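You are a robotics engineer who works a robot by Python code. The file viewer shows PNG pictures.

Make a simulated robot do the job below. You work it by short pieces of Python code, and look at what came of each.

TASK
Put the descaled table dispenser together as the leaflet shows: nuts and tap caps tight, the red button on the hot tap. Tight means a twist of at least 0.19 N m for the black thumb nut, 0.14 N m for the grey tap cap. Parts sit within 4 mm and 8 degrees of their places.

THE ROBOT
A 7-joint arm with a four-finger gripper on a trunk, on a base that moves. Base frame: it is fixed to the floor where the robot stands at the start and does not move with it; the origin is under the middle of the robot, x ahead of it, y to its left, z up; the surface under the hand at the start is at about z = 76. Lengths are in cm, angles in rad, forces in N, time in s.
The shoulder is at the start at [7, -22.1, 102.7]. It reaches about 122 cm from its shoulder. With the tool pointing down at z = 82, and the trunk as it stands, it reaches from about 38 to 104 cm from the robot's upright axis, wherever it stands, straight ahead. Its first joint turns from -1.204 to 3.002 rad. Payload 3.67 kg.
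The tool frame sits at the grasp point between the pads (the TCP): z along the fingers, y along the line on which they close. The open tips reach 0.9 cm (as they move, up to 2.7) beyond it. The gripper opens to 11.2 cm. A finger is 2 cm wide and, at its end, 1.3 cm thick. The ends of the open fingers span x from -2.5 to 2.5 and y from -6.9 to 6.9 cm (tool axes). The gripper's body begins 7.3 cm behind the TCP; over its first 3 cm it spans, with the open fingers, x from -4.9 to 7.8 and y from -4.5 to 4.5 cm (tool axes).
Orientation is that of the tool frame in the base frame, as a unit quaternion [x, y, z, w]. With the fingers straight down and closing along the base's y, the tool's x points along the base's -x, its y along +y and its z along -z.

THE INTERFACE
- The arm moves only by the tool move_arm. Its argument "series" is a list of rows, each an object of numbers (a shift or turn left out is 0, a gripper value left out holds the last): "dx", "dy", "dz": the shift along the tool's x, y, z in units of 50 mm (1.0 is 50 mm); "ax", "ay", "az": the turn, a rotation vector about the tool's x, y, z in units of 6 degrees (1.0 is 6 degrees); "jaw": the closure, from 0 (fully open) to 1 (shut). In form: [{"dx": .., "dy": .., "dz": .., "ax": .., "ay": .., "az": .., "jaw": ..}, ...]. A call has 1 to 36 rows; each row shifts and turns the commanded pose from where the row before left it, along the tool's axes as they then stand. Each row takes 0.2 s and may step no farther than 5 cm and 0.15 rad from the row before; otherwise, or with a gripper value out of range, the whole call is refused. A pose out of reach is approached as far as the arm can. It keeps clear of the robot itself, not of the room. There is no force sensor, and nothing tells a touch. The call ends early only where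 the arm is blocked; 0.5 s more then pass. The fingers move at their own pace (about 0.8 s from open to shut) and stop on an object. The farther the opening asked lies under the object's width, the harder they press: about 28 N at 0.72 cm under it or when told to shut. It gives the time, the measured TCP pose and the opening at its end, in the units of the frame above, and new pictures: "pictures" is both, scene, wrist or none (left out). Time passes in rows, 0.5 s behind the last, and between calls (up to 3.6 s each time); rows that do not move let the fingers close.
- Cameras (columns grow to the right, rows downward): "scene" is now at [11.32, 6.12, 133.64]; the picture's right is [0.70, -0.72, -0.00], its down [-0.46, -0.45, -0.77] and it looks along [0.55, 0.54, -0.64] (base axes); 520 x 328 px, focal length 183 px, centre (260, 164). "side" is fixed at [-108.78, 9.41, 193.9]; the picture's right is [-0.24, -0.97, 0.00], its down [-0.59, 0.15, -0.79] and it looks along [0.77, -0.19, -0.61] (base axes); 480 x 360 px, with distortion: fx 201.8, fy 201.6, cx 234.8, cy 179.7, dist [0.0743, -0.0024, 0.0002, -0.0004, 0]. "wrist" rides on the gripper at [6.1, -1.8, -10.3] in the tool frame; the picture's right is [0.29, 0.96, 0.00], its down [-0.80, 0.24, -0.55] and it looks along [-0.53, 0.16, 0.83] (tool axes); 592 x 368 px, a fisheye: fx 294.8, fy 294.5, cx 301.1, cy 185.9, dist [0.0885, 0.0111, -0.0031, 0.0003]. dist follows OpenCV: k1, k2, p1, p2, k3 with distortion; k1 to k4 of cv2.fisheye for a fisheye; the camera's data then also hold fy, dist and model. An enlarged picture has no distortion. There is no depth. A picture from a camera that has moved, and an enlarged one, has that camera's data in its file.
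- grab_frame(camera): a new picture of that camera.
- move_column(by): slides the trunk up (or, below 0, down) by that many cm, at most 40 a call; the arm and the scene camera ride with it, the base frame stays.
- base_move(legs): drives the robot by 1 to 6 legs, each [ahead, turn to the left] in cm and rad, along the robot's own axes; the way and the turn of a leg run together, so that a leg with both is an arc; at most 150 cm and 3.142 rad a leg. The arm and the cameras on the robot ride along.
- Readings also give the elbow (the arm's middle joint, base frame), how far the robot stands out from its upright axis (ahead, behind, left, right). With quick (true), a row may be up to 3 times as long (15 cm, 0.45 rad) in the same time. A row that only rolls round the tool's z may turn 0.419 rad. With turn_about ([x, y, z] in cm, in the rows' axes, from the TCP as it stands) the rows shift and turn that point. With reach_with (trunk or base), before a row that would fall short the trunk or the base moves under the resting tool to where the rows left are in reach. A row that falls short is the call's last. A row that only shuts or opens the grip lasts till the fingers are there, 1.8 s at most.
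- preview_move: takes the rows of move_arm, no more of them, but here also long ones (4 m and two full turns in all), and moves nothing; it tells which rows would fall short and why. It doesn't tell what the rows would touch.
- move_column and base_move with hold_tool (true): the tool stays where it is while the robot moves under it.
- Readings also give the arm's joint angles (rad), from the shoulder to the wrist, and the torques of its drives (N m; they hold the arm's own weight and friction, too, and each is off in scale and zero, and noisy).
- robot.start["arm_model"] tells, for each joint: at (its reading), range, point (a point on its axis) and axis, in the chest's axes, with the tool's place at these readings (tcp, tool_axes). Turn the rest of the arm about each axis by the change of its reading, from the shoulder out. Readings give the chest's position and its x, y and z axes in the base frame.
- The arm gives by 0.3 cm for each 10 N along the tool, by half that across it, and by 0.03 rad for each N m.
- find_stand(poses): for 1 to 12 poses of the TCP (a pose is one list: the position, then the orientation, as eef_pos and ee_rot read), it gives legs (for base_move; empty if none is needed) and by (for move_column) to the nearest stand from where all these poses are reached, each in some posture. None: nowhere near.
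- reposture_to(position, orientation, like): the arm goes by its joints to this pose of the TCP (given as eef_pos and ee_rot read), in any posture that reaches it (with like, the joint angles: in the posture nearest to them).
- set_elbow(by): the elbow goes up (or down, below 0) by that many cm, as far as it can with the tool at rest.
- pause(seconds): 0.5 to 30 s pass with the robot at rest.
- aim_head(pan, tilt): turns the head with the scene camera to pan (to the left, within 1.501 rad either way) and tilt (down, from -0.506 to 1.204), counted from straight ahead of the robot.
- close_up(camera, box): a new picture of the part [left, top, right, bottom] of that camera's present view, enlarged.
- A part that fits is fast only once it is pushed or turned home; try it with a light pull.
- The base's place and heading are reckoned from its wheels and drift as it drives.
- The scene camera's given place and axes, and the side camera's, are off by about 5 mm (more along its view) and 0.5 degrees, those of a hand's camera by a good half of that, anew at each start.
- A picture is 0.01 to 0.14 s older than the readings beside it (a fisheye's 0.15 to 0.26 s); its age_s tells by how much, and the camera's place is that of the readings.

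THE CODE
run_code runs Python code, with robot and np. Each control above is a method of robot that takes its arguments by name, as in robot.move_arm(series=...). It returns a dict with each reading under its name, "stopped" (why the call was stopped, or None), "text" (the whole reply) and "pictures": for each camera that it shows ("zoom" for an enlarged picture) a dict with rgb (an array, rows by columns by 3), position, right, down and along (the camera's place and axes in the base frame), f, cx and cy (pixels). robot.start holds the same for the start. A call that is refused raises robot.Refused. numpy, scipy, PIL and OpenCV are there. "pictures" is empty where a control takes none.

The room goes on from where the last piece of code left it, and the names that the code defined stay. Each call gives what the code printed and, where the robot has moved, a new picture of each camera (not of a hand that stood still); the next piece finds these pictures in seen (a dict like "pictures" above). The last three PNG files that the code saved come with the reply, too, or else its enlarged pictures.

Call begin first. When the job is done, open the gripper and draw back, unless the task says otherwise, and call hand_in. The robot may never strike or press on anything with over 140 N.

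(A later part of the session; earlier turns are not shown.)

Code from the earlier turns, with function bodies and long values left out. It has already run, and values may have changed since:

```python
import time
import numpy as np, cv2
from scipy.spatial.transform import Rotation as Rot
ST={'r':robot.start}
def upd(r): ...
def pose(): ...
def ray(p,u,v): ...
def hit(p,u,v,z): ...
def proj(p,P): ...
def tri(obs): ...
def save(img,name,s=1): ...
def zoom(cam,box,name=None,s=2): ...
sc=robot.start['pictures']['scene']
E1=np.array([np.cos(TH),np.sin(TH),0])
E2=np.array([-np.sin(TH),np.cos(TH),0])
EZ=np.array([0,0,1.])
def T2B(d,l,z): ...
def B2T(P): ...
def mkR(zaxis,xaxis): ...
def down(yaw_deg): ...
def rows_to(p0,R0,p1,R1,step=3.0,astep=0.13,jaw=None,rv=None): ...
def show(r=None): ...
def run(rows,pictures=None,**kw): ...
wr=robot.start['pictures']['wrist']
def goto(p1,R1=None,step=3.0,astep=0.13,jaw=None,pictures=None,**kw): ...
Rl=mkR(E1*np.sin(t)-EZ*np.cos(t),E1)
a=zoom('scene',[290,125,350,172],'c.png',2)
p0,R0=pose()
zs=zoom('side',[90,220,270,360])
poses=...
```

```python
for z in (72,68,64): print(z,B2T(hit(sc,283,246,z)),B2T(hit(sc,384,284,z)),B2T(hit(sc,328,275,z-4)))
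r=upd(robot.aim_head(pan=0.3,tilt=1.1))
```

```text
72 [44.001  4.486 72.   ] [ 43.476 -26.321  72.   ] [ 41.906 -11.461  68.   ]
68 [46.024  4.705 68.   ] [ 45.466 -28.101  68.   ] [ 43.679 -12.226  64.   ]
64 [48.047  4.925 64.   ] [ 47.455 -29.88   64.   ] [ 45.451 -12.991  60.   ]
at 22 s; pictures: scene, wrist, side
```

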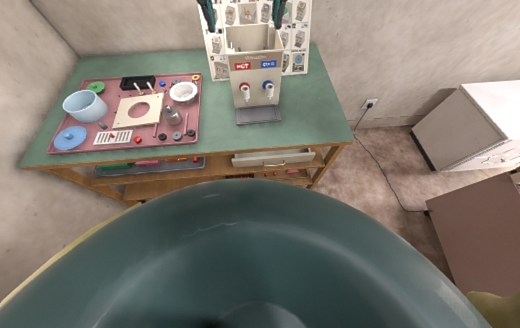

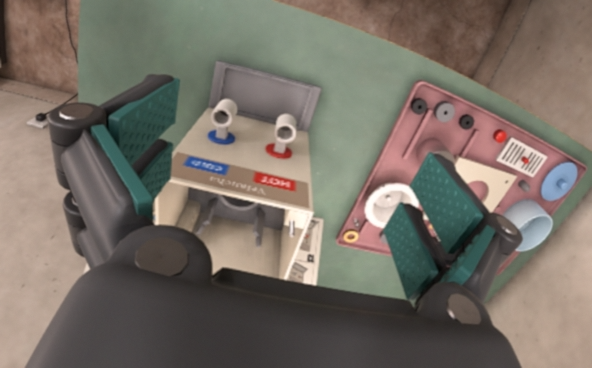

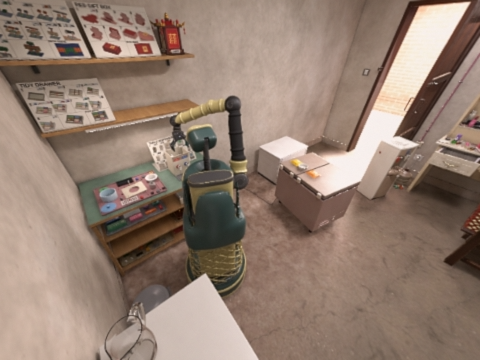

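```python
r=upd(robot.base_move(legs=[[0,1.25],[12,0],[0,-0.47]])); print(r['text'])
r=upd(robot.aim_head(pan=-0.1,tilt=0.75)); show()
```

```text
time: 28.0
eef_pos: [27.15, 58.16, 112.05]
ee_rot: [-0.561, 0.828, 0.002, -0.003]
gripper_width: 11.18
joint angles: [2.765, 0.077, 0.988, 1.862, -0.38, -1.155, 0.693]
joint torques: [33.0, 12.04, 8.49, -15.29, -0.09, -0.37, -0.11]
elbow: [40.03, 14.79, 150.03]
trunk travel left (down, up): [-47.5, 36.5]
robot x, y, heading: [3.65, 11.68, 0.779]
stands out: [55.6, 28.0, 30.0, 31.8]
chest position: [3.84, 11.51, 102.73]
chest axes: [[0.7123, 0.7019, -0.0002], [-0.7019, 0.7123, -0.0004], [-0.0001, 0.0004, 1.0]]
head pan, tilt: [0.302, 1.1]
t 29.3 tcp [ 27.16  58.14 112.07] T [ 48.091  42.488 112.07 ] z [-0.007 -0.    -1.   ] w 11.18 q [ 2.765  0.077  0.988  1.862 -0.38  -1.155  0.693] stop None
at 29 s; pictures: scene, wrist, side
```

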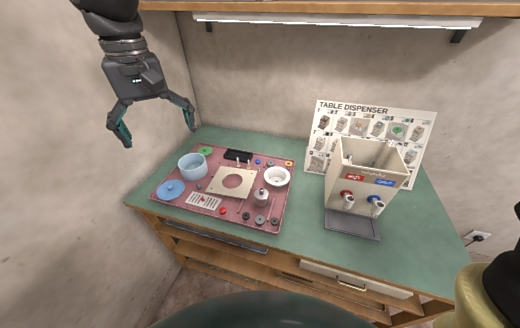

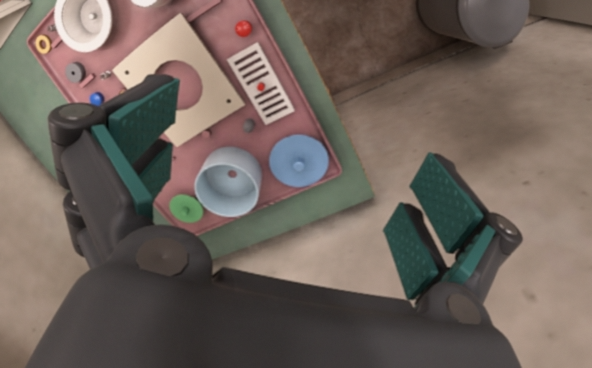

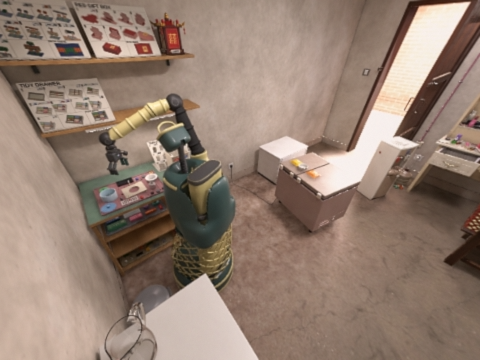

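```python
def camR(p): return np.stack([p['right'],p['down'],p['along']],1).astype(float)
def cam_in_tool(p,r):
    R=Rot.from_quat(r['ee_rot']); return R.inv().apply(np.array(p['position'])-np.array(r['eef_pos'])), R.inv().as_matrix()@camR(p)
print(cam_in_tool(wr,robot.start))
r=upd(robot.pause(seconds=0.5)); g=robot.grab_frame(camera='wrist'); print(g.keys()); print(r['eef_pos'],r['ee_rot'])
print(cam_in_tool(g['pictures']['wrist'],r))
def chk(rows):
    t=robot.preview_move(series=rows[:36])['text']
    if not t.startswith('every row'): print('PREVIEW:',t); return False
    return True
p0,R0=pose()
rows=rows_to(p0,R0,T2B(58,32,100),down(10))
if chk(rows): run(rows)
show(); r=upd(robot.pause(seconds=0.5)); g=robot.grab_frame(camera='wrist')
print(cam_in_tool(g['pictures']['wrist'],r))
z=zoom('wrist',[170,0,420,250],'a.png',2); print({a:b for a,b in z.items() if a!='rgb'},z['rgb'].shape)
```

```text
(array([  5.97,  -1.74, -10.5 ]), array([[ 0.291, -0.796, -0.531],
       [ 0.957,  0.242,  0.161],
       [ 0.   , -0.555,  0.832]]))
dict_keys(['stopped', 'text', 'taken', 'pictures'])
[27.16, 58.14, 112.07] [-0.561, 0.828, 0.002, -0.003]
(array([  5.977,  -1.833, -10.206]), array([[ 0.289, -0.798, -0.53 ],
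       [ 0.957,  0.24 ,  0.161],
       [-0.001, -0.553,  0.833]]))
t 31.7 tcp [40.38 52.48 99.81] T [57.957 32.026 99.81 ] z [ 0.001 -0.004 -1.   ] w 11.18 q [ 2.789  0.084  0.642  2.066 -0.365 -0.869  1.033] stop None
(array([  6.143,  -1.769, -10.227]), array([[ 0.29 , -0.795, -0.532],
       [ 0.957,  0.242,  0.159],
       [ 0.002, -0.556,  0.831]]))
{'position': array([ 36.23,  47.62, 110.07]), 'right': array([-0.769,  0.639, -0.006]), 'down': array([0.529, 0.642, 0.555]), 'along': array([ 0.359,  0.424, -0.832]), 'f': 599.3, 'cx': 311.7, 'cy': 447.9, 'age_s': 0.235} (592, 592, 3)
at 32 s; pictures: scene, wrist, side, a.png
```

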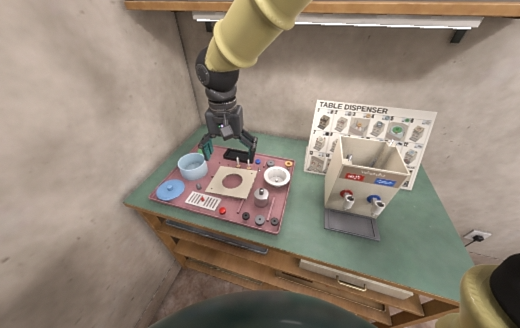

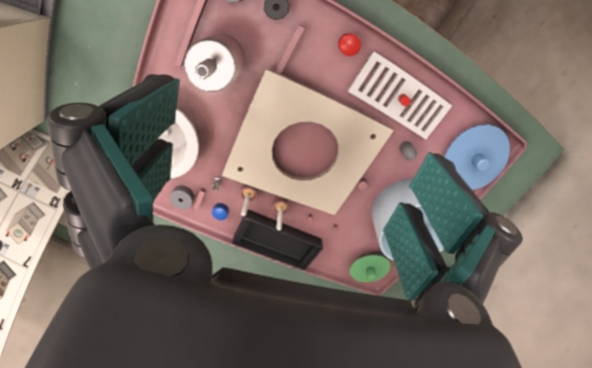

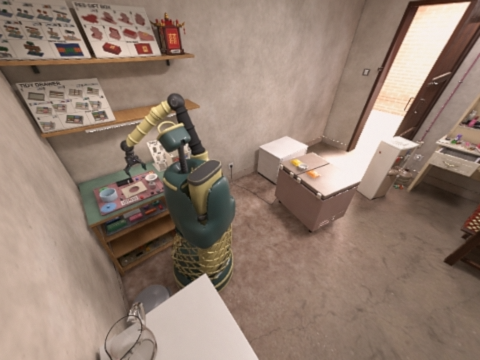

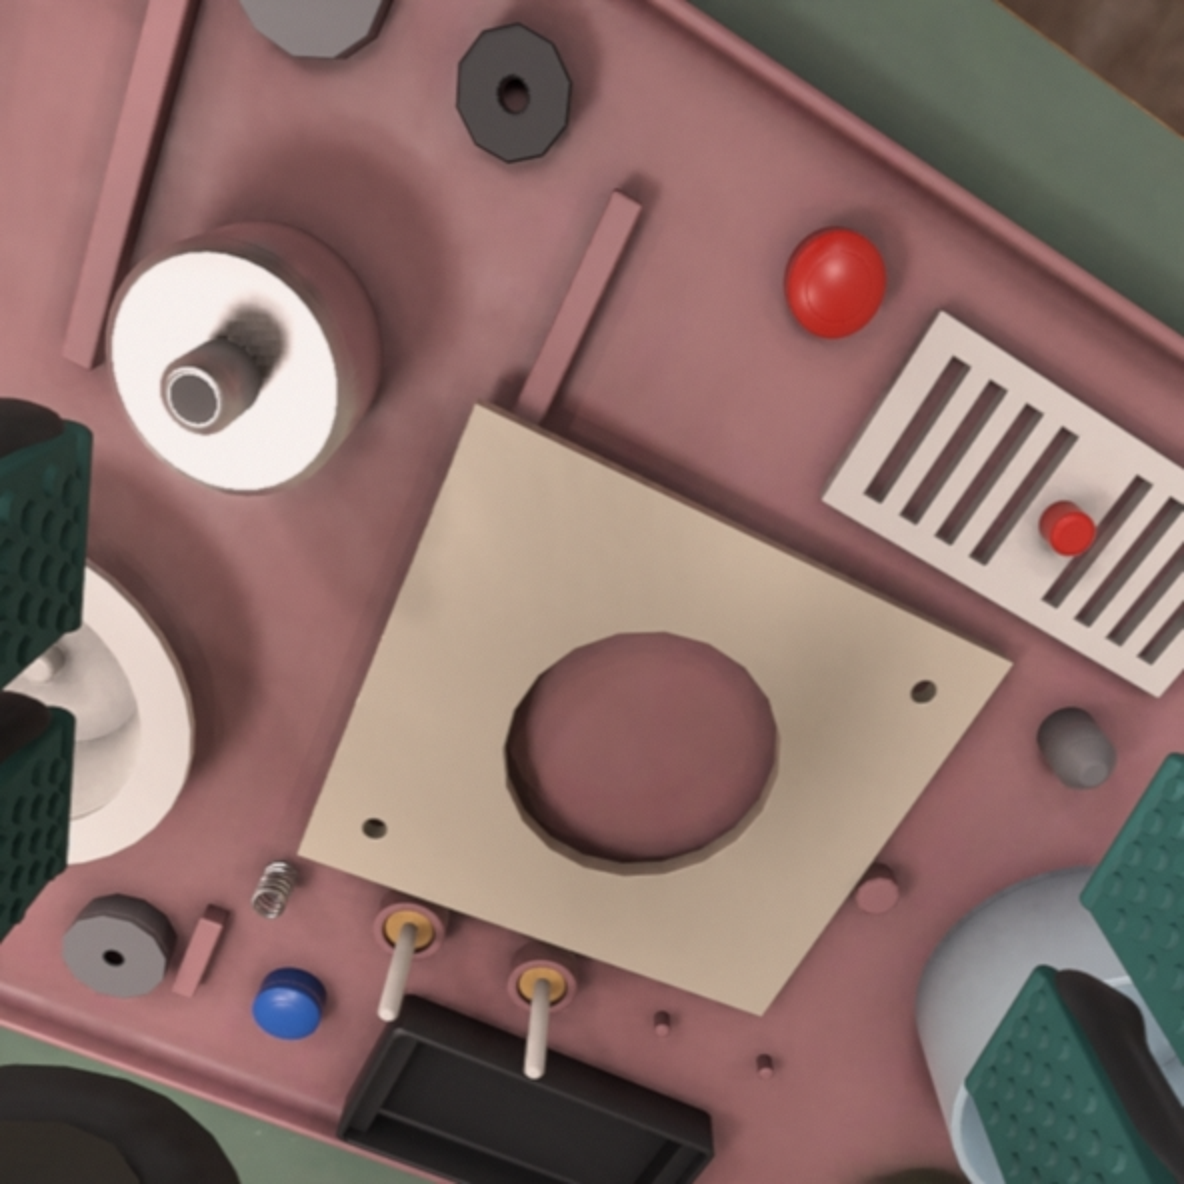

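```python
VIEWS=[]
def tiny():
    save(np.zeros((8,8,3)),'t.png')
TILES=[[165,0,315,150],[295,0,445,150],[165,125,315,275],[275,125,425,275],[20,0,180,110],[430,0,590,150]]
def capture(tag,tiles=TILES,settle=True):
    r=upd(robot.pause(seconds=0.5)) if settle else ST['r']
    w=robot.grab_frame(camera='wrist')['pictures']['wrist']
    v=dict(tag=tag,r={k:r[k] for k in r if k not in('pictures','text')},w=w,z=[zoom('wrist',b) for b in tiles])
    VIEWS.append(v); return v
def cur_yaw():
    p,R=pose(); x=-R.apply([1,0,0]); y=np.degrees(np.arctan2(x@E2,x@E1))
    q7=ST['r']['joint angles'][6]
    est=65-np.degrees(q7)
    return y+360*np.round((est-y)/360)
def yaw_rows(p0,R0,y0,p1,y1,step=3.0):
    n=int(max(1,np.ceil(abs(y1-y0)/80))); rows=[];pa,Ra=np.array(p0),R0
    for i in range(1,n+1):
        pb=p0+(np.array(p1)-p0)*i/n; Rb=down(y0+(y1-y0)*i/n)
        rows+=rows_to(pa,Ra,pb,Rb,step); pa,Ra=pb,Rb
    return rows
def go(p1,yaw=None,step=3.0,check=True):
    p0,R0=pose(); y0=cur_yaw()
    rows=yaw_rows(p0,R0,y0,p1,y0 if yaw is None else yaw,step)
    if check and not chk(rows): raise RuntimeError('preview')
    return run(rows)
def roll(deg,stepdeg=20,jaw=None):
    # deg>0: about tool +z (clockwise seen from above when pointing down)
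    n=int(np.ceil(abs(deg)/stepdeg)); rows=[dict(az=deg/n/6) for i in range(n)]
    if jaw is not None:
        for x in rows: x['jaw']=jaw
    return run(rows)
go(T2B(64,30,98),-75); show(); capture('A0')
for i in range(7):
    roll(-42); capture('A%d'%(i+1))
show()
im=np.vstack([np.hstack([cv2.resize(v['w']['rgb'],(296,184)) for v in VIEWS[k:k+4]]) for k in (0,4)]); save(im,'a.png')
for v in VIEWS: print(v['r']['eef_pos'],np.array(v['r']['joint angles']),cam_in_tool(v['w'],v['r'])[0],v['r']['chest position'])
```

```text
t 35.0 tcp [46.77 53.03 98.22] T [64.037 29.982 98.22 ] z [-0.004  0.006 -1.   ] w 11.18 q [ 2.859 -0.155  0.344  2.019  0.07  -0.803  2.007] stop None
t 46.3 tcp [46.74 53.01 98.16] T [64.001 29.976 98.16 ] z [-0.005  0.004 -1.   ] w 11.18 q [ 2.176  0.543  1.244  2.018 -1.096 -1.368 -2.115] stop None
[46.69, 53.05, 98.05] [ 2.859 -0.155  0.344  2.019  0.068 -0.803  2.005] [  6.104  -1.776 -10.371] [4.08, 11.51, 102.76]
[46.7, 53.07, 98.05] [ 2.791  0.002  0.461  2.018 -0.208 -0.819  1.524] [  6.034  -1.811 -10.428] [4.07, 11.52, 102.72]
[46.74, 53.16, 98.06] [ 2.704  0.148  0.592  2.016 -0.464 -0.881  1.025] [  6.062  -1.994 -10.25 ] [4.07, 11.52, 102.72]
[46.71, 53.12, 98.1] [ 2.602  0.281  0.733  2.018 -0.677 -0.979  0.476] [  6.085  -1.857 -10.27 ] [3.94, 11.5, 102.66]
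[46.76, 53.07, 98.14] [ 2.485  0.386  0.878  2.019 -0.841 -1.089 -0.117] [  6.177  -1.868 -10.253] [4.0, 11.47, 102.7]
[46.74, 53.07, 98.11] [ 2.372  0.459  1.016  2.018 -0.955 -1.196 -0.752] [  6.029  -1.801 -10.273] [3.99, 11.47, 102.7]
[46.79, 53.02, 98.17] [ 2.269  0.51   1.136  2.019 -1.035 -1.286 -1.426] [  6.056  -1.913 -10.281] [3.91, 11.51, 102.85]
[46.74, 53.01, 98.16] [ 2.176  0.543  1.244  2.018 -1.096 -1.368 -2.115] [  6.217  -1.827 -10.18 ] [4.01, 11.54, 102.7]
at 46 s; pictures: scene, wrist, side, a.png
```

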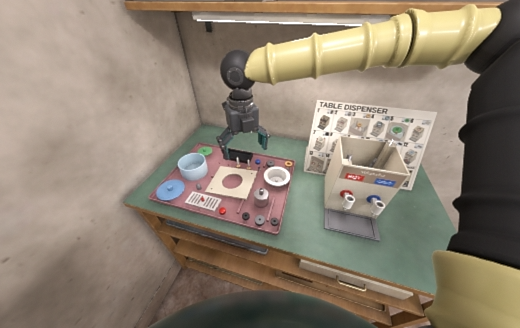

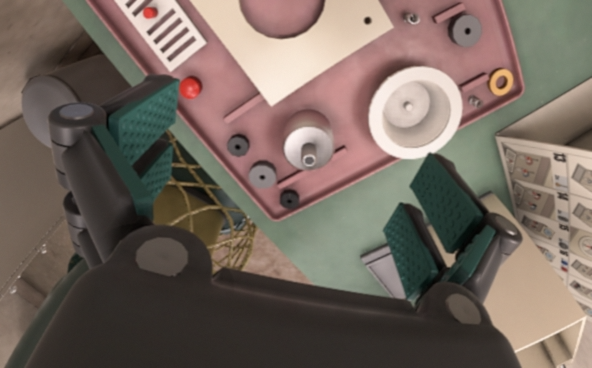

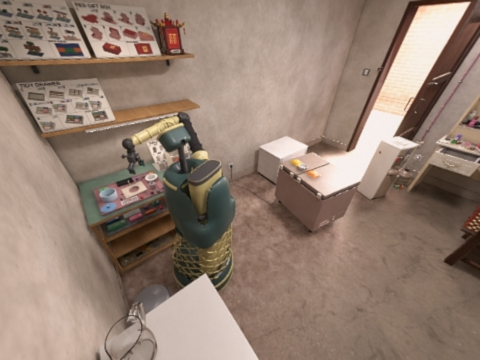

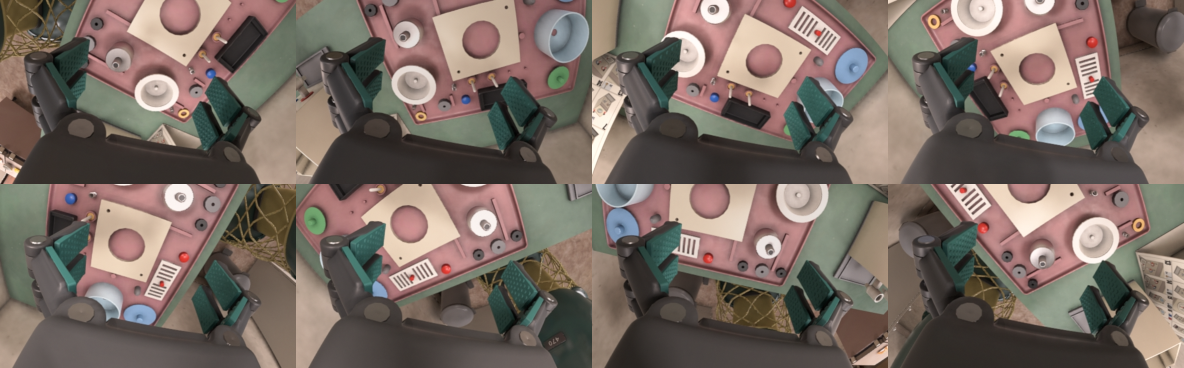

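```python
go(T2B(60,20,110),150); go(T2B(64,0,110),180)
def tiltR(t,pan,rollx):
    t=np.radians(t);pan=np.radians(pan); h=E1*np.cos(pan)+E2*np.sin(pan)
    return mkR(h*np.sin(t)-EZ*np.cos(t),h*np.cos(t)+EZ*np.sin(t))*Rot.from_rotvec([0,0,np.radians(rollx)])
plan=[((70,-4,108),50,0,0),((76,-10,107),65,15,0),((76,4,107),60,-20,10),((72,-4,108),50,20,50),((72,-4,108),45,30,90),((70,-4,108),30,25,130),((70,-6,108),15,0,180),((66,-4,110),0,0,200),((72,-2,108),30,-30,215),((72,0,108),45,-30,250)]
for i,(P,t,pan,ro) in enumerate(plan):
    p0,R0=pose(); rows=rows_to(p0,R0,T2B(*P),tiltR(t,pan,ro))
    if not chk(rows): break
    run(rows); capture('L%d'%i); show()
L=[v for v in VIEWS if v['tag'][0]=='L']
ims=[cv2.resize(v['w']['rgb'],(296,184)) for v in L]; ims+=[ims[0]*0]*(12-len(ims))
save(np.vstack([np.hstack(ims[k:k+4]) for k in (0,4,8)]),'a.png')
```

```text
PREVIEW: would fall short: row 7 (row 7: joint 4 at its end (1 is at the shoulder); short by 0.7 cm and 0.087 rad; the last pose is in reach with the trunk moved by -5.0 cm; with reach_with the robot looks for a place from which the rows are in reach)
Traceback (most recent call last):
  File "code17", line 12, in <module>
    ims=[cv2.resize(v['w']['rgb'],(296,184)) for v in L]; ims+=[ims[0]*0]*(12-len(ims))
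                                                                ~~~^^^
IndexError: list index out of range
at 51 s; pictures: scene, wrist, side
```

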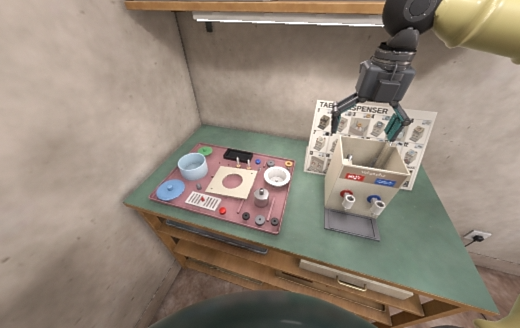

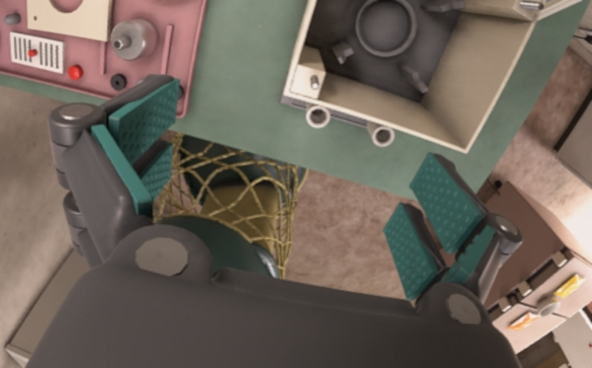

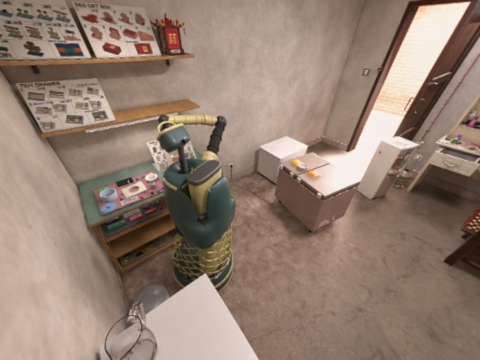

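```python
plan=[((74,2,109),30,0,0),((80,4,108),50,-10,0),((82,4,108),60,-20,20),((80,4,108),50,-10,60),((77,2,109),40,10,100),((72,0,109),25,20,140),((68,-2,109),10,0,180),((66,0,110),0,0,205),((73,4,109),28,-30,215),((78,6,108),42,-35,245)]
for i,(P,t,pan,ro) in enumerate(plan):
    p0,R0=pose(); rows=rows_to(p0,R0,T2B(*P),tiltR(t,pan,ro))
    if not chk(rows): break
    run(rows); capture('L%d'%i); show()
L=[v for v in VIEWS if v['tag'][0]=='L']
ims=[cv2.resize(v['w']['rgb'],(296,184)) for v in L]; ims+=[np.zeros((184,296,3),np.uint8)]*(12-len(ims))
save(np.vstack([np.hstack(ims[k:k+4]) for k in (0,4,8)]),'a.png')
```

```text
t 52.7 tcp [ 67.02  31.3  108.98] T [ 73.942   1.98  108.98 ] z [ 0.454  0.203 -0.868] w 11.18 q [ 2.56   1.096  1.065  2.271 -1.515 -1.546 -1.702] stop None
t 54.5 tcp [ 71.77  35.74 107.93] T [ 80.069   4.158 107.93 ] z [ 0.746  0.176 -0.643] w 11.18 q [ 2.494  0.981  0.991  2.293 -1.932 -1.573 -1.408] stop None
t 56.1 tcp [ 73.63  36.23 108.03] T [ 81.97    3.865 108.03 ] z [ 0.864  0.055 -0.501] w 11.18 q [ 2.435  0.899  0.972  2.281 -2.087 -1.728 -0.874] stop None
t 58.0 tcp [ 71.81  35.61 108.12] T [ 80.054   4.022 108.12 ] z [ 0.747  0.173 -0.642] w 11.18 q [ 2.388  1.014  1.115  2.297 -1.962 -1.642 -0.382] stop None
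t 60.4 tcp [ 69.92  32.48 109.03] T [ 77.072   1.906 109.03 ] z [ 0.538  0.359 -0.763] w 11.18 q [ 2.396  1.197  1.222  2.313 -1.742 -1.485 -0.12 ] stop None
t 63.1 tcp [ 65.91  28.7  108.99] T [ 71.888   0.038 108.99 ] z [ 0.304  0.287 -0.908] w 11.18 q [ 2.424  1.236  1.265  2.279 -1.412 -1.562  0.339] stop None
t 65.8 tcp [ 63.08  25.22 108.83] T [ 67.905  -2.025 108.83 ] z [ 0.16   0.072 -0.984] w 11.18 q [ 2.484  1.19   1.213  2.236 -1.187 -1.728  1.374] stop None
t 67.5 tcp [ 60.65  26.43 109.96] T [ 66.159   0.054 109.96 ] z [-0.002  0.002 -1.   ] w 11.18 q [ 2.499  1.124  1.18   2.171 -1.    -1.737  1.827] stop None
t 69.9 tcp [ 65.4   32.91 108.96] T [ 73.099   4.102 108.96 ] z [ 0.465 -0.054 -0.883] w 11.18 q [ 2.534  0.92   1.049  2.201 -1.41  -1.707  2.597] stop None
PREVIEW: would fall short: row 5 (row 5: joint 1, 7 at its end (1 is at the shoulder); short by 1.0 cm and 0.122 rad; another posture of the arm reaches the last pose; with reach_with the robot looks for a place from which the rows are in reach)
at 70 s; pictures: scene, wrist, side, a.png
```

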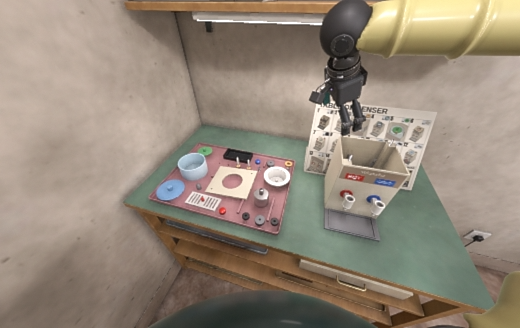

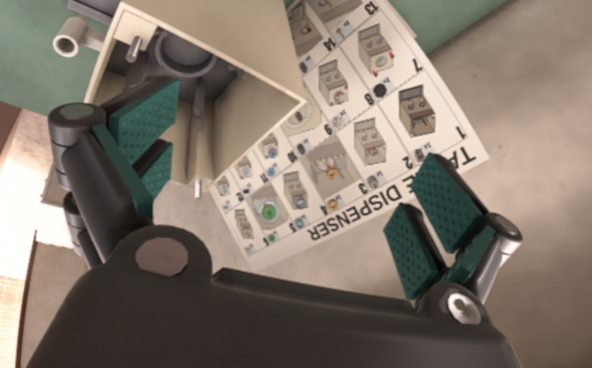

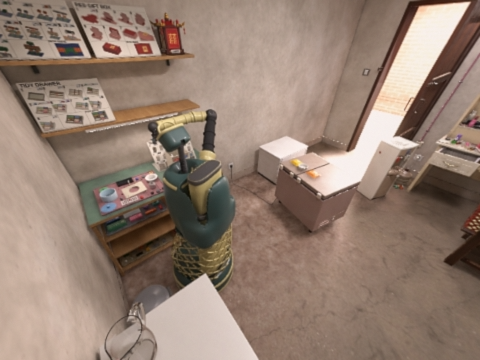

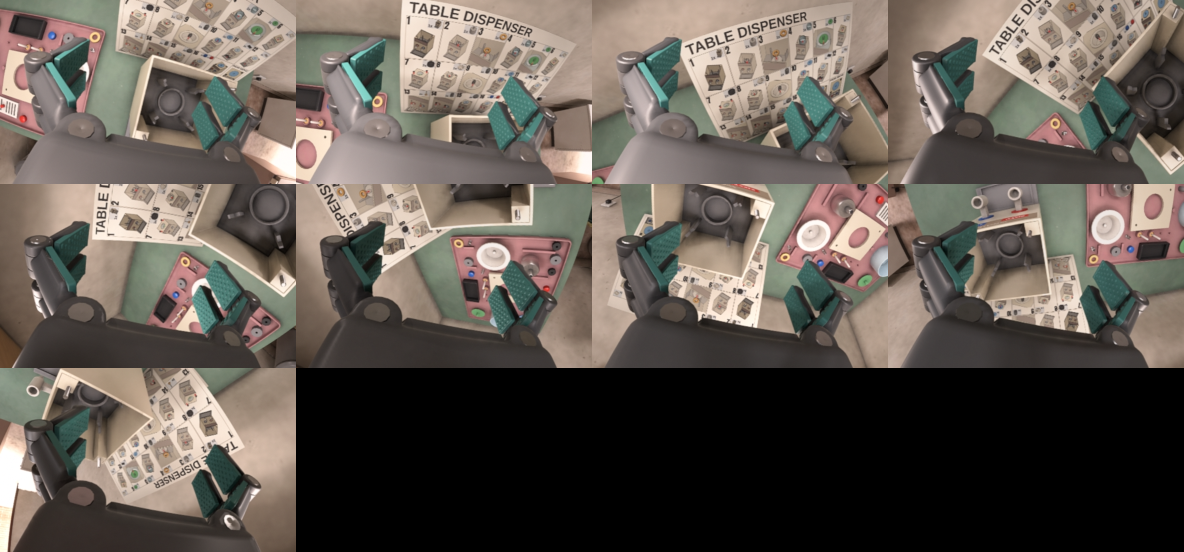

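```python
from scipy.optimize import least_squares
from scipy.sparse import lil_matrix
GM=np.zeros((368,592),np.uint8)
cv2.fillPoly(GM,[np.array([(20,368),(60,290),(85,265),(58,230),(42,105),(105,92),(150,68),(184,74),(180,140),(160,215),(200,228),(218,262),(405,292),(380,230),(395,198),(410,195),(405,180),(430,147),(465,170),(495,208),(528,230),(490,310),(525,368)])],255)
def w_px(xy):
    p=dict(wr); p['position']=np.zeros(3);p['right']=np.array([1,0,0.]);p['down']=np.array([0,1,0.]);p['along']=np.array([0,0,1.])
    return proj(p,np.c_[xy,np.ones(len(xy))])
sift=cv2.SIFT_create(nfeatures=2500,contrastThreshold=0.02)
def feats(v):
    XY=[];D=[]
    for z in v['z']:
        g=cv2.cvtColor(z['rgb'],cv2.COLOR_RGB2GRAY)
        k,d=sift.detectAndCompute(g,None)
        if not k: continue
        uv=np.array([q.pt for q in k]); sz=np.array([q.size for q in k])
        xy=(uv-0.25-[z['cx'],z['cy']])/z['f']
        px=np.clip(np.round(w_px(xy)).astype(int),0,[591,367])
        ok=(GM[px[:,1],px[:,0]]==0)&(sz<18)
        XY.append(xy[ok]);D.append(d[ok])
    v['xy']=np.vstack(XY);D=np.vstack(D);v['d']=np.sqrt(D/D.sum(1,keepdims=True)).astype(np.float32)
t0=time.time()
for v in VIEWS: feats(v)
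print([len(v['xy']) for v in VIEWS],time.time()-t0)
z=VIEWS[0]['z'][4]; print({a:b for a,b in z.items() if a!='rgb'},z['rgb'].shape, VIEWS[0]['w']['along'])
def dirs(v,R=None):
    d=np.c_[v['xy'],np.ones(len(v['xy']))]@(camR(v['w']) if R is None else R).T
    return d/np.linalg.norm(d,axis=1,keepdims=True)
bf=cv2.BFMatcher()
M={}
for i in range(len(VIEWS)):
    for j in range(i+1,len(VIEWS)):
        a,b=VIEWS[i],VIEWS[j]
        m=bf.knnMatch(a['d'],b['d'],k=3)
        mm=[]
        for x in m:
            sec=x[1] if np.linalg.norm(b['xy'][x[0].trainIdx]-b['xy'][x[1].trainIdx])>0.004 else x[2]
            if x[0].distance<0.75*sec.distance: mm.append((x[0].queryIdx,x[0].trainIdx))
        if not mm: continue
        mm=np.array(mm); da=dirs(a)[mm[:,0]];db=dirs(b)[mm[:,1]]; t=b['w']['position']-a['w']['position']
        n=np.cross(da,db);nn=np.linalg.norm(n,axis=1)+1e-9
        dist=np.abs(n@t)/nn; s=np.einsum('ij,ij->i',np.cross(t,db),n)/nn**2
        X=a['w']['position']+da*s[:,None]
        ok=(dist<0.9)&(s>10)&(s<70)&(X[:,2]>74)&(X[:,2]<105)
        M[i,j]=mm[ok]
print(np.array([[len(M.get((i,j),[])) for j in range(len(VIEWS))] for i in range(len(VIEWS))]))
```

```text
[1642, 703, 741, 933, 1557, 932, 1645, 1190, 3209, 3624, 3770, 3436, 1828, 1963, 2311, 1861, 3372] 14.325812816619873
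{'position': array([ 41.55,  56.68, 108.46]), 'right': array([0.569, 0.822, 0.002]), 'down': array([ 0.686, -0.476,  0.55 ]), 'along': array([ 0.453, -0.311, -0.835]), 'f': 610.1, 'cx': 857.5, 'cy': 663.1, 'age_s': 0.232} (592, 592, 3) [ 0.453 -0.311 -0.835]
[[   0  127   38   25   10   10   29   86    6    1    0    0    0    4   14   27    0]
 [   0    0   98   54   23    7   16   30    3    0    0    0    0    9    4    8    0]
 [   0    0    0  103   32   20    9   11   11   26   23    0    0    3    6    8   33]
 [   0    0    0    0   80   36   22   19    4    0    1    0    2    3   10    5    0]
 [   0    0    0    0    0   70   40   14    0    0    0    0    2    7    4   10    0]
 [   0    0    0    0    0    0   83   34    8    0    0    0    0    1    4    1    0]
 [   0    0    0    0    0    0    0   79    2    0    1    0    2    3    8    5    1]
 [   0    0    0    0    0    0    0    0    1    0    0    0    0    6    8   11    2]
 [   0    0    0    0    0    0    0    0    0 1014  853  636  305  267  353  389  512]
 [   0    0    0    0    0    0    0    0    0    0 1819 1010  582  458  539  409  917]
 [   0    0    0    0    0    0    0    0    0    0    0 1204  716  533  586  391 1006]
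 [   0    0    0    0    0    0    0    0    0    0    0    0  853  650  508  389  546]
 [   0    0    0    0    0    0    0    0    0    0    0    0    0  497  339   63  280]
 [   0    0    0    0    0    0    0    0    0    0    0    0    0    0  400  248  244]
 [   0    0    0    0    0    0    0    0    0    0    0    0    0    0    0  566  459]
 [   0    0    0    0    0    0    0    0    0    0    0    0    0    0    0    0  314]
 [   0    0    0    0    0    0    0    0    0    0    0    0    0    0    0    0    0]]
at 70 s; pictures: none, as the robot has not moved
```

```python
def build_tracks(M,n):
    par={}
    def find(a):
        while par.setdefault(a,a)!=a:
            par[a]=par[par[a]]; a=par[a]
        return a
    for (i,j),mm in M.items():
        for a,b in mm: par[find((i,int(a)))]=find((j,int(b)))
    G={}
    for k in list(par): G.setdefault(find(k),[]).append(k)
    T=[]
    for g in G.values():
        byv={}
        for i,a in g: byv.setdefault(i,[]).append(VIEWS[i]['xy'][a]+0.0005)
        o=[(i,np.mean(x,0)) for i,x in byv.items() if np.ptp(np.array(x),axis=0).max()<0.003]
        if len(o)>=3 or (len(o)==2 and o[0][0]<8): T.append(o)
    return T
TR=build_tracks(M,len(VIEWS)); print(len(TR))
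oi=np.array([i for t in TR for i,_ in t]); oj=np.array([j for j,t in enumerate(TR) for _ in t]); oxy=np.array([x for t in TR for _,x in t])
def skew(v):
    S=np.zeros(v.shape[:-1]+(3,3));S[...,0,1]=-v[...,2];S[...,0,2]=v[...,1];S[...,1,0]=v[...,2];S[...,1,2]=-v[...,0];S[...,2,0]=-v[...,1];S[...,2,1]=v[...,0];return S
def BA(Rn,Pn,sp=0.07,sr=0.002,its=25):
    n=len(Rn);m=oj.max()+1
    R=Rn.copy();P=Pn.copy();hr=np.zeros(3);ht=np.zeros(3)
    d=np.einsum('nij,nj->ni',R[oi],np.c_[oxy,np.ones(len(oxy))]);d/=np.linalg.norm(d,axis=1,keepdims=True)
    Mx=np.eye(3)-d[:,:,None]*d[:,None,:];A=np.zeros((m,3,3));b=np.zeros((m,3));np.add.at(A,oj,Mx);np.add.at(b,oj,np.einsum('nij,nj->ni',Mx,P[oi]))
    X=np.linalg.solve(A+1e-9*np.eye(3),b[...,None])[...,0]
    for it in range(its):
        c=np.einsum('nji,nj->ni',R[oi],X[oj]-P[oi]); zc=np.maximum(c[:,2],1)
        e=c[:,:2]/zc[:,None]-oxy; s=max(0.0007,0.02*0.6**it); en=np.linalg.norm(e,axis=1)
        w=1/(1+(en/s)**2)/0.0012**2*(c[:,2]>3)
        Jp=np.zeros((len(e),2,3));Jp[:,0,0]=Jp[:,1,1]=1/zc;Jp[:,:,2]=-c[:,:2]/zc[:,None]**2
        JX=Jp@np.transpose(R[oi],(0,2,1)); JC=np.concatenate([Jp@skew(c),-JX],2)
        V=np.zeros((m,3,3));np.add.at(V,oj,w[:,None,None]*np.transpose(JX,(0,2,1))@JX);V+=np.eye(3)*1e-2
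        gX=np.zeros((m,3));np.add.at(gX,oj,w[:,None]*np.einsum('nij,ni->nj',JX,e))
        N=6*n+6;H=np.zeros((N,N));g=np.zeros(N)
        U=w[:,None,None]*np.transpose(JC,(0,2,1))@JC;gc=w[:,None]*np.einsum('nij,ni->nj',JC,e)
        W=np.zeros((m,n,6,3));W[oj,oi]=w[:,None,None]*np.transpose(JC,(0,2,1))@JX;W=W.reshape(m,6*n,3)
        res=[]
        for i in range(n):
            sl=slice(6*i,6*i+6);H[sl,sl]+=U[oi==i].sum(0);g[sl]+=gc[oi==i].sum(0)
            er=Rot.from_matrix((Rn[i]@Rot.from_rotvec(hr).as_matrix()).T@R[i]).as_rotvec();ep=P[i]-Pn[i]-Rn[i]@ht
            J=np.zeros((6,N));J[:3,6*i:6*i+3]=np.eye(3)/sr;J[:3,6*n:6*n+3]=-np.eye(3)/sr;J[3:,6*i+3:6*i+6]=np.eye(3)/sp;J[3:,6*n+3:]=-Rn[i]/sp
            rr=np.r_[er/sr,ep/sp];H+=J.T@J;g+=J.T@rr;res.append(np.r_[R[i]@er*1000,ep])
        Vi=np.linalg.inv(V);WV=W@Vi
        H[:6*n,:6*n]-=np.einsum('mak,mbk->ab',WV,W,optimize=True);g[:6*n]-=np.einsum('mak,mk->a',WV,gX)
        dx=-np.linalg.solve(H,g);dX=-np.einsum('mij,mj->mi',Vi,gX+np.einsum('mak,a->mk',W,dx[:6*n]))
        X+=np.clip(dX,-3,3)
        for i in range(n): R[i]=R[i]@Rot.from_rotvec(dx[6*i:6*i+3]).as_matrix();P[i]+=dx[6*i+3:6*i+6]
        hr+=dx[6*n:6*n+3];ht+=dx[6*n+3:]
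    return dict(R=R,P=P,X=X,hr=hr,ht=ht,res=np.array(res),en=en,sd=np.sqrt(np.diag(np.linalg.inv(H)))[-6:],C=np.linalg.inv(H))
def ortho(Mx):
    u,_,vt=np.linalg.svd(Mx);return u@vt
Rn=np.array([ortho(camR(v['w'])) for v in VIEWS]);Pn=np.array([v['w']['position'] for v in VIEWS],float)
B1=BA(Rn,Pn); print('cam-data: hr',B1['hr']*1000,'ht',B1['ht'],'sd',B1['sd'],'med',np.median(B1['en'])*1000);print(B1['res'],B1['res'].std(0))
RC=ortho(np.mean([cam_in_tool(v['w'],v['r'])[1] for v in VIEWS],0));PC=np.mean([cam_in_tool(v['w'],v['r'])[0] for v in VIEWS],0);print(RC,PC)
Rn2=np.array([Rot.from_quat(v['r']['ee_rot']).as_matrix()@RC for v in VIEWS]);Pn2=np.array([v['r']['eef_pos']+Rot.from_quat(v['r']['ee_rot']).apply(PC) for v in VIEWS])
B2=BA(Rn2,Pn2); print('eef: hr',B2['hr']*1000,'ht',B2['ht']);print(B2['res'],B2['res'].std(0))
```

```text
2487
cam-data: hr [-0.965  5.366 -6.052] ht [ 0.171  0.017 -0.416] sd [0.001 0.001 0.001 0.022 0.038 0.055] med 0.20017791753252062
[[ 0.039 -0.639 -1.954 -0.015 -0.002 -0.03 ]
 [ 0.352  0.71   2.326  0.049  0.022 -0.073]
 [ 0.463  0.517 -0.315 -0.034  0.045  0.077]
 [-1.072 -1.202 -0.929  0.031 -0.081  0.019]
 [ 0.861  0.967 -0.546 -0.041  0.092 -0.009]
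 [-0.172 -0.483  0.683  0.034 -0.037 -0.017]
 [-1.1    0.695 -0.601  0.021 -0.029 -0.022]
 [ 1.211 -0.116  1.129 -0.025 -0.012  0.042]
 [ 0.75  -1.441 -0.037 -0.017 -0.008 -0.033]
 [-0.574  2.261 -1.257  0.033  0.026 -0.001]
 [ 0.475  0.164  1.187  0.073  0.017  0.022]
 [ 0.409  0.259 -0.719 -0.021  0.027  0.029]
 [-0.946  0.597  0.695 -0.113 -0.06  -0.006]
 [ 0.096 -2.411  0.423  0.055  0.022 -0.064]
 [ 0.032  1.282 -1.207  0.006 -0.025  0.062]
 [-1.36  -1.129  1.183  0.008  0.031  0.039]
 [ 1.463 -0.164  0.704 -0.043 -0.028 -0.035]] [0.807 1.103 1.087 0.044 0.041 0.041]
[[ 0.289 -0.797 -0.531]
 [ 0.957  0.24   0.161]
 [-0.001 -0.555  0.832]] [  6.077  -1.841 -10.281]
eef: hr [-1.168  5.418 -5.761] ht [ 0.167  0.059 -0.536]
[[-0.19  -1.544 -0.128 -0.016  0.017  0.024]
 [ 0.635  0.621 -0.895  0.048  0.025  0.01 ]
 [-0.862  1.334 -0.58  -0.023 -0.007  0.027]
 [-0.    -0.362  2.349  0.005 -0.048  0.035]
 [ 0.314  0.604 -0.043 -0.004  0.058 -0.007]
 [ 0.655 -0.828 -1.44   0.007 -0.009 -0.037]
 [ 0.22  -0.433  1.292  0.01   0.004 -0.017]
 [ 0.672  0.195 -0.022  0.005 -0.015 -0.017]
 [-2.452  0.653 -0.501  0.013  0.058 -0.048]
 [ 0.74   0.867  0.769  0.115 -0.029  0.024]
 [ 0.265  0.369  0.111 -0.011  0.051  0.017]
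 [ 1.392 -2.246  0.303 -0.009 -0.037 -0.117]
 [-2.44   0.777 -0.302 -0.051 -0.004 -0.003]
 [-0.171 -0.801  1.239  0.003  0.016 -0.091]
 [ 0.89  -1.007  0.48   0.083  0.058  0.057]
 [-1.02  -0.51  -1.473 -0.081 -0.009  0.112]
 [ 1.392 -0.328 -0.798 -0.094 -0.129  0.032]] [1.099 0.925 0.971 0.049 0.046 0.052]
at 70 s; pictures: none, as the robot has not moved
```

```python
Rn3=np.array([ortho(a+b) for a,b in zip(Rn,Rn2)]);Pn3=(Pn+Pn2)/2
B3=BA(Rn3,Pn3,sp=0.04,sr=0.001);print(B3['hr']*1000,B3['ht'],B3['sd'],B3['res'].std(0))
RCT=RC@Rot.from_rotvec(B3['hr']).as_matrix(); PCT=PC+RC@B3['ht']; print(RCT,PCT)
def toolpose(w,r):
    R1=Rot.from_quat(r['ee_rot']).as_matrix();R2=ortho(camR(w))@RC.T;R=ortho(R1+R2)
    pc=(np.array(w['position'])+np.array(r['eef_pos'])+R1@PC)/2
    return pc-R@PC,R
def setpose(p,P,R):
    q=dict(p);q['position']=np.array(P);q['right'],q['down'],q['along']=R[:,0].copy(),R[:,1].copy(),R[:,2].copy();return q
def fix(p,r=None):
    r=r or ST['r'];P,R=toolpose(p,r);q=setpose(p,P+R@PCT,R@RCT);q['tp']=P;q['tR']=R;return q
def intool(p): return setpose(p,PCT,RCT)
for i,v in enumerate(VIEWS):
    v['zf']=[setpose(z,B3['P'][i],B3['R'][i]) for z in v['z']]; v['wf']=setpose(v['w'],B3['P'][i],B3['R'][i])
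def wz(box,name=None,s=2):
    p=fix(zoom('wrist',box))
    if name: save(p['rgb'],name,s)
    return p
def jaw(j,n=1): return run([dict(jaw=float(j))]*n)
goto(T2B(62,10,110),down(-10)); go(T2B(54,14,108),60)
G={}
for j in (0,0.3,0.5,0.7,0.85,1.0):
    jaw(j);upd(robot.pause(seconds=0.7));print(j,ST['r']['gripper_width'])
    G[j]=(ST['r'],robot.grab_frame(camera='wrist')['pictures']['wrist'],zoom('wrist',[200,60,400,260]))
    s=robot.grab_frame(camera='scene')['pictures']['scene'];u,v=proj(s,pose()[0]+[0,0,6])[0]
    G[j]+=(zoom('scene',[u-75,v-55,u+75,v+55]),)
save(np.vstack([np.hstack([G[j][3]['rgb'] for j in js]) for js in ((0,0.5),(0.85,1.0))]),'a.png')
save(np.hstack([G[j][2]['rgb'] for j in (0.85,1.0)]),'b.png');show()
```

```text
[-1.407  5.298 -5.669] [ 0.171  0.03  -0.485] [0.    0.    0.001 0.014 0.025 0.034] [0.632 0.65  0.427 0.035 0.031 0.03 ]
[[ 0.296 -0.794 -0.53 ]
 [ 0.955  0.245  0.166]
 [-0.002 -0.556  0.831]] [  6.36   -1.748 -10.702]
0 11.18
0.3 7.78
0.5 5.6
0.7 3.4
0.85 1.69
1.0 0.01
t 82.5 tcp [ 44.04  34.48 107.99] T [ 54.136  14.059 107.99 ] z [ 0.  0. -1.] w 0.01 q [ 2.26   0.852  1.504  2.297 -0.93  -1.611  0.77 ] stop None
at 83 s; pictures: scene, wrist, side, a.png, b.png
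```

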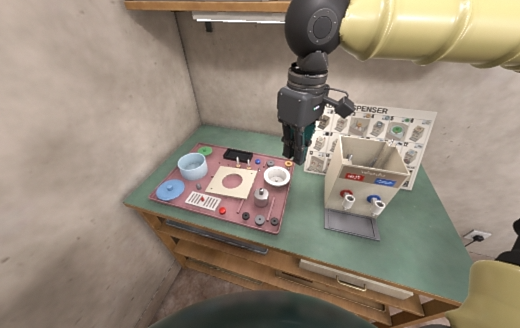

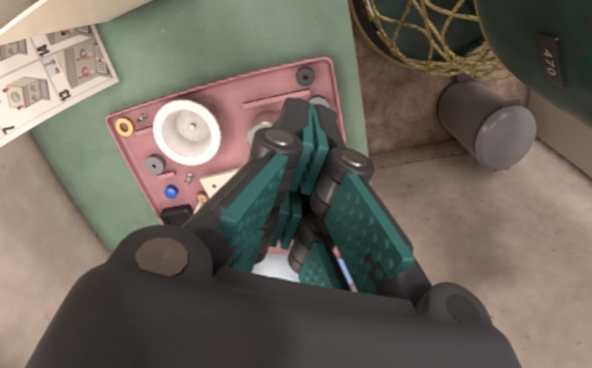

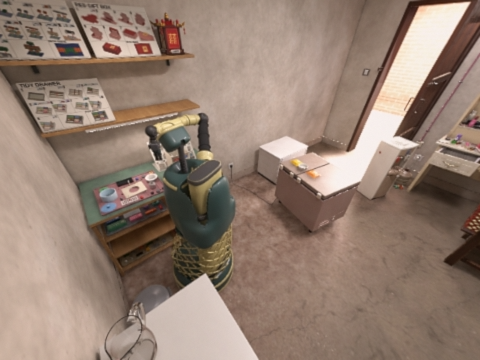

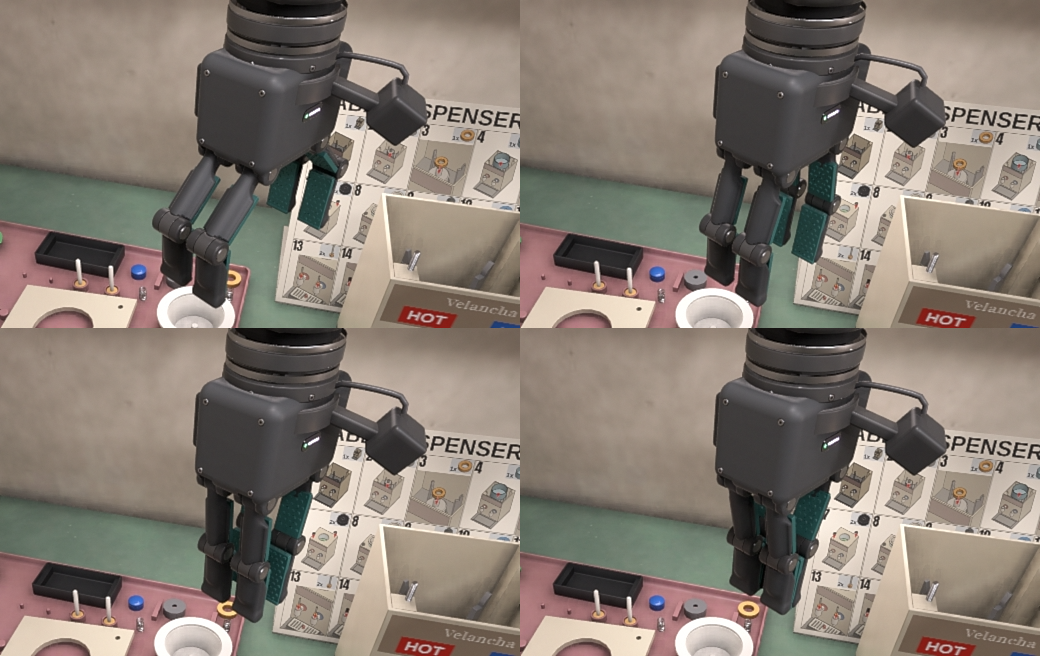

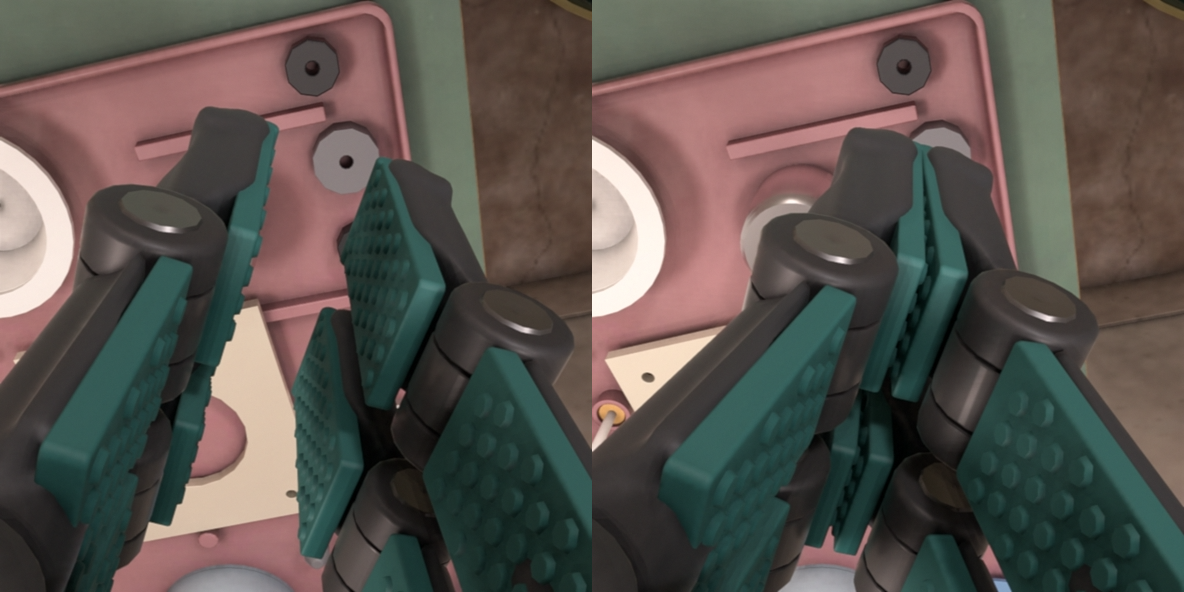

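```python
def draw(p,polys,s=2,col=(255,255,0),img=None):
    im=cv2.resize(p['rgb'],None,fx=s,fy=s,interpolation=cv2.INTER_CUBIC) if img is None else img
    for P in polys:
        uv=proj(p,P)*s-0.5
        cv2.polylines(im,[np.round(uv*16).astype(np.int32)],False,col,1,cv2.LINE_AA,4)
    return im
def circ(c,r,n=72):
    a=np.linspace(0,2*np.pi,n+1);return np.array(c)+r*np.c_[np.cos(a),np.sin(a),0*a]
def padpolys(w,zt,L=3.5):
    return [np.array([[x0,y,zt-L],[x0,y,zt],[x1,y,zt],[x1,y,zt-L]]) for y in (-w/2,w/2) for x0,x1 in ((0.5,2.5),(-0.5,-2.5))]
out=[]
for j in (0.5,0.7):
    p=intool(G[j][2]);w=G[j][0]['gripper_width']
    out.append(draw(p,padpolys(w,2.7),1.5))
save(np.hstack(out),'a.png')
```

```text
at 83 s; pictures: a.png
```

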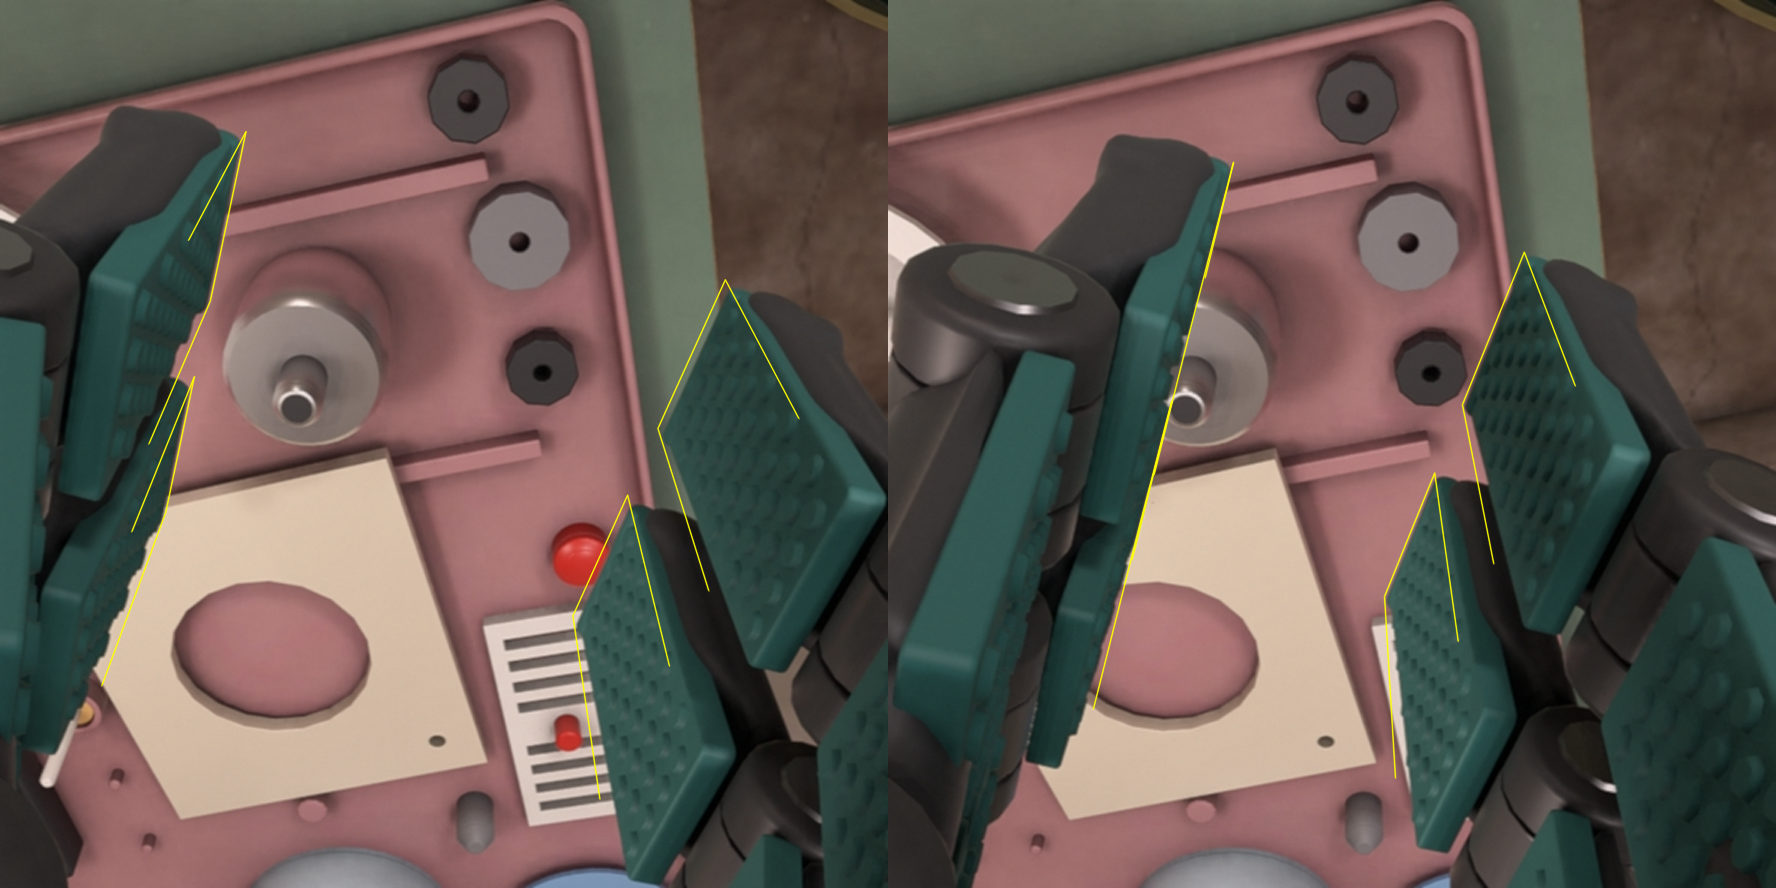

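```python
def boxat(P,size,cam='wrist',p=None):
    # box round 3D point P, about size cm across
    p=p or fix(robot.grab_frame(camera='wrist')['pictures']['wrist'])
    u,v=proj(p,P)[0];d=np.linalg.norm(np.array(P)-p['position']);h=max(size/2/d*p['f'],10)
    H,W=p['rgb'].shape[:2]
    return [max(0,u-h),max(0,v-h),min(W,u+h),min(H,v+h)]
def crop(p,P,half,s=1):
    u,v=proj(p,P)[0];u0=int(round(u-half));v0=int(round(v-half))
    Mx=np.float32([[1,0,-u0],[0,1,-v0]]);q=dict(p);q['rgb']=cv2.warpAffine(p['rgb'],Mx,(2*half,2*half));q['cx']=p['cx']-u0;q['cy']=p['cy']-v0;return q
def tipz(w): return 2.7-(5.5-np.sqrt(5.5**2-(w/2-1.53)**2))
out=[];out2=[]
for j in (0.97,0.85,0.7,0.5,0.3,0.0):
    jaw(j);upd(robot.pause(seconds=0.5));w=ST['r']['gripper_width']
    wp=intool(robot.grab_frame(camera='wrist')['pictures']['wrist'])
    for sg,o in((1,out),(-1,out2)):
        P=[2.3,sg*w/2,tipz(w)]
        p=intool(zoom('wrist',boxat(P,4,p=wp)));q=crop(p,P,145)
        o.append(draw(q,padpolys(w,tipz(w)),1))
    print(j,w,tipz(w),p['f'])
save(np.vstack([np.hstack(out),np.hstack(out2)]),'a.png')
```

```text
0.97 0.42 2.539250883785103 1920.4
0.85 1.7 2.657801755285731 1912.0
0.7 3.4 2.697372099467163 1879.5
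0.5 5.6 2.551364312023617 1812.7
0.3 7.77 2.170309346509532 1727.6
0.0 11.19 0.9048313052013586 1498.9
at 89 s; pictures: scene, wrist, side, a.png
```

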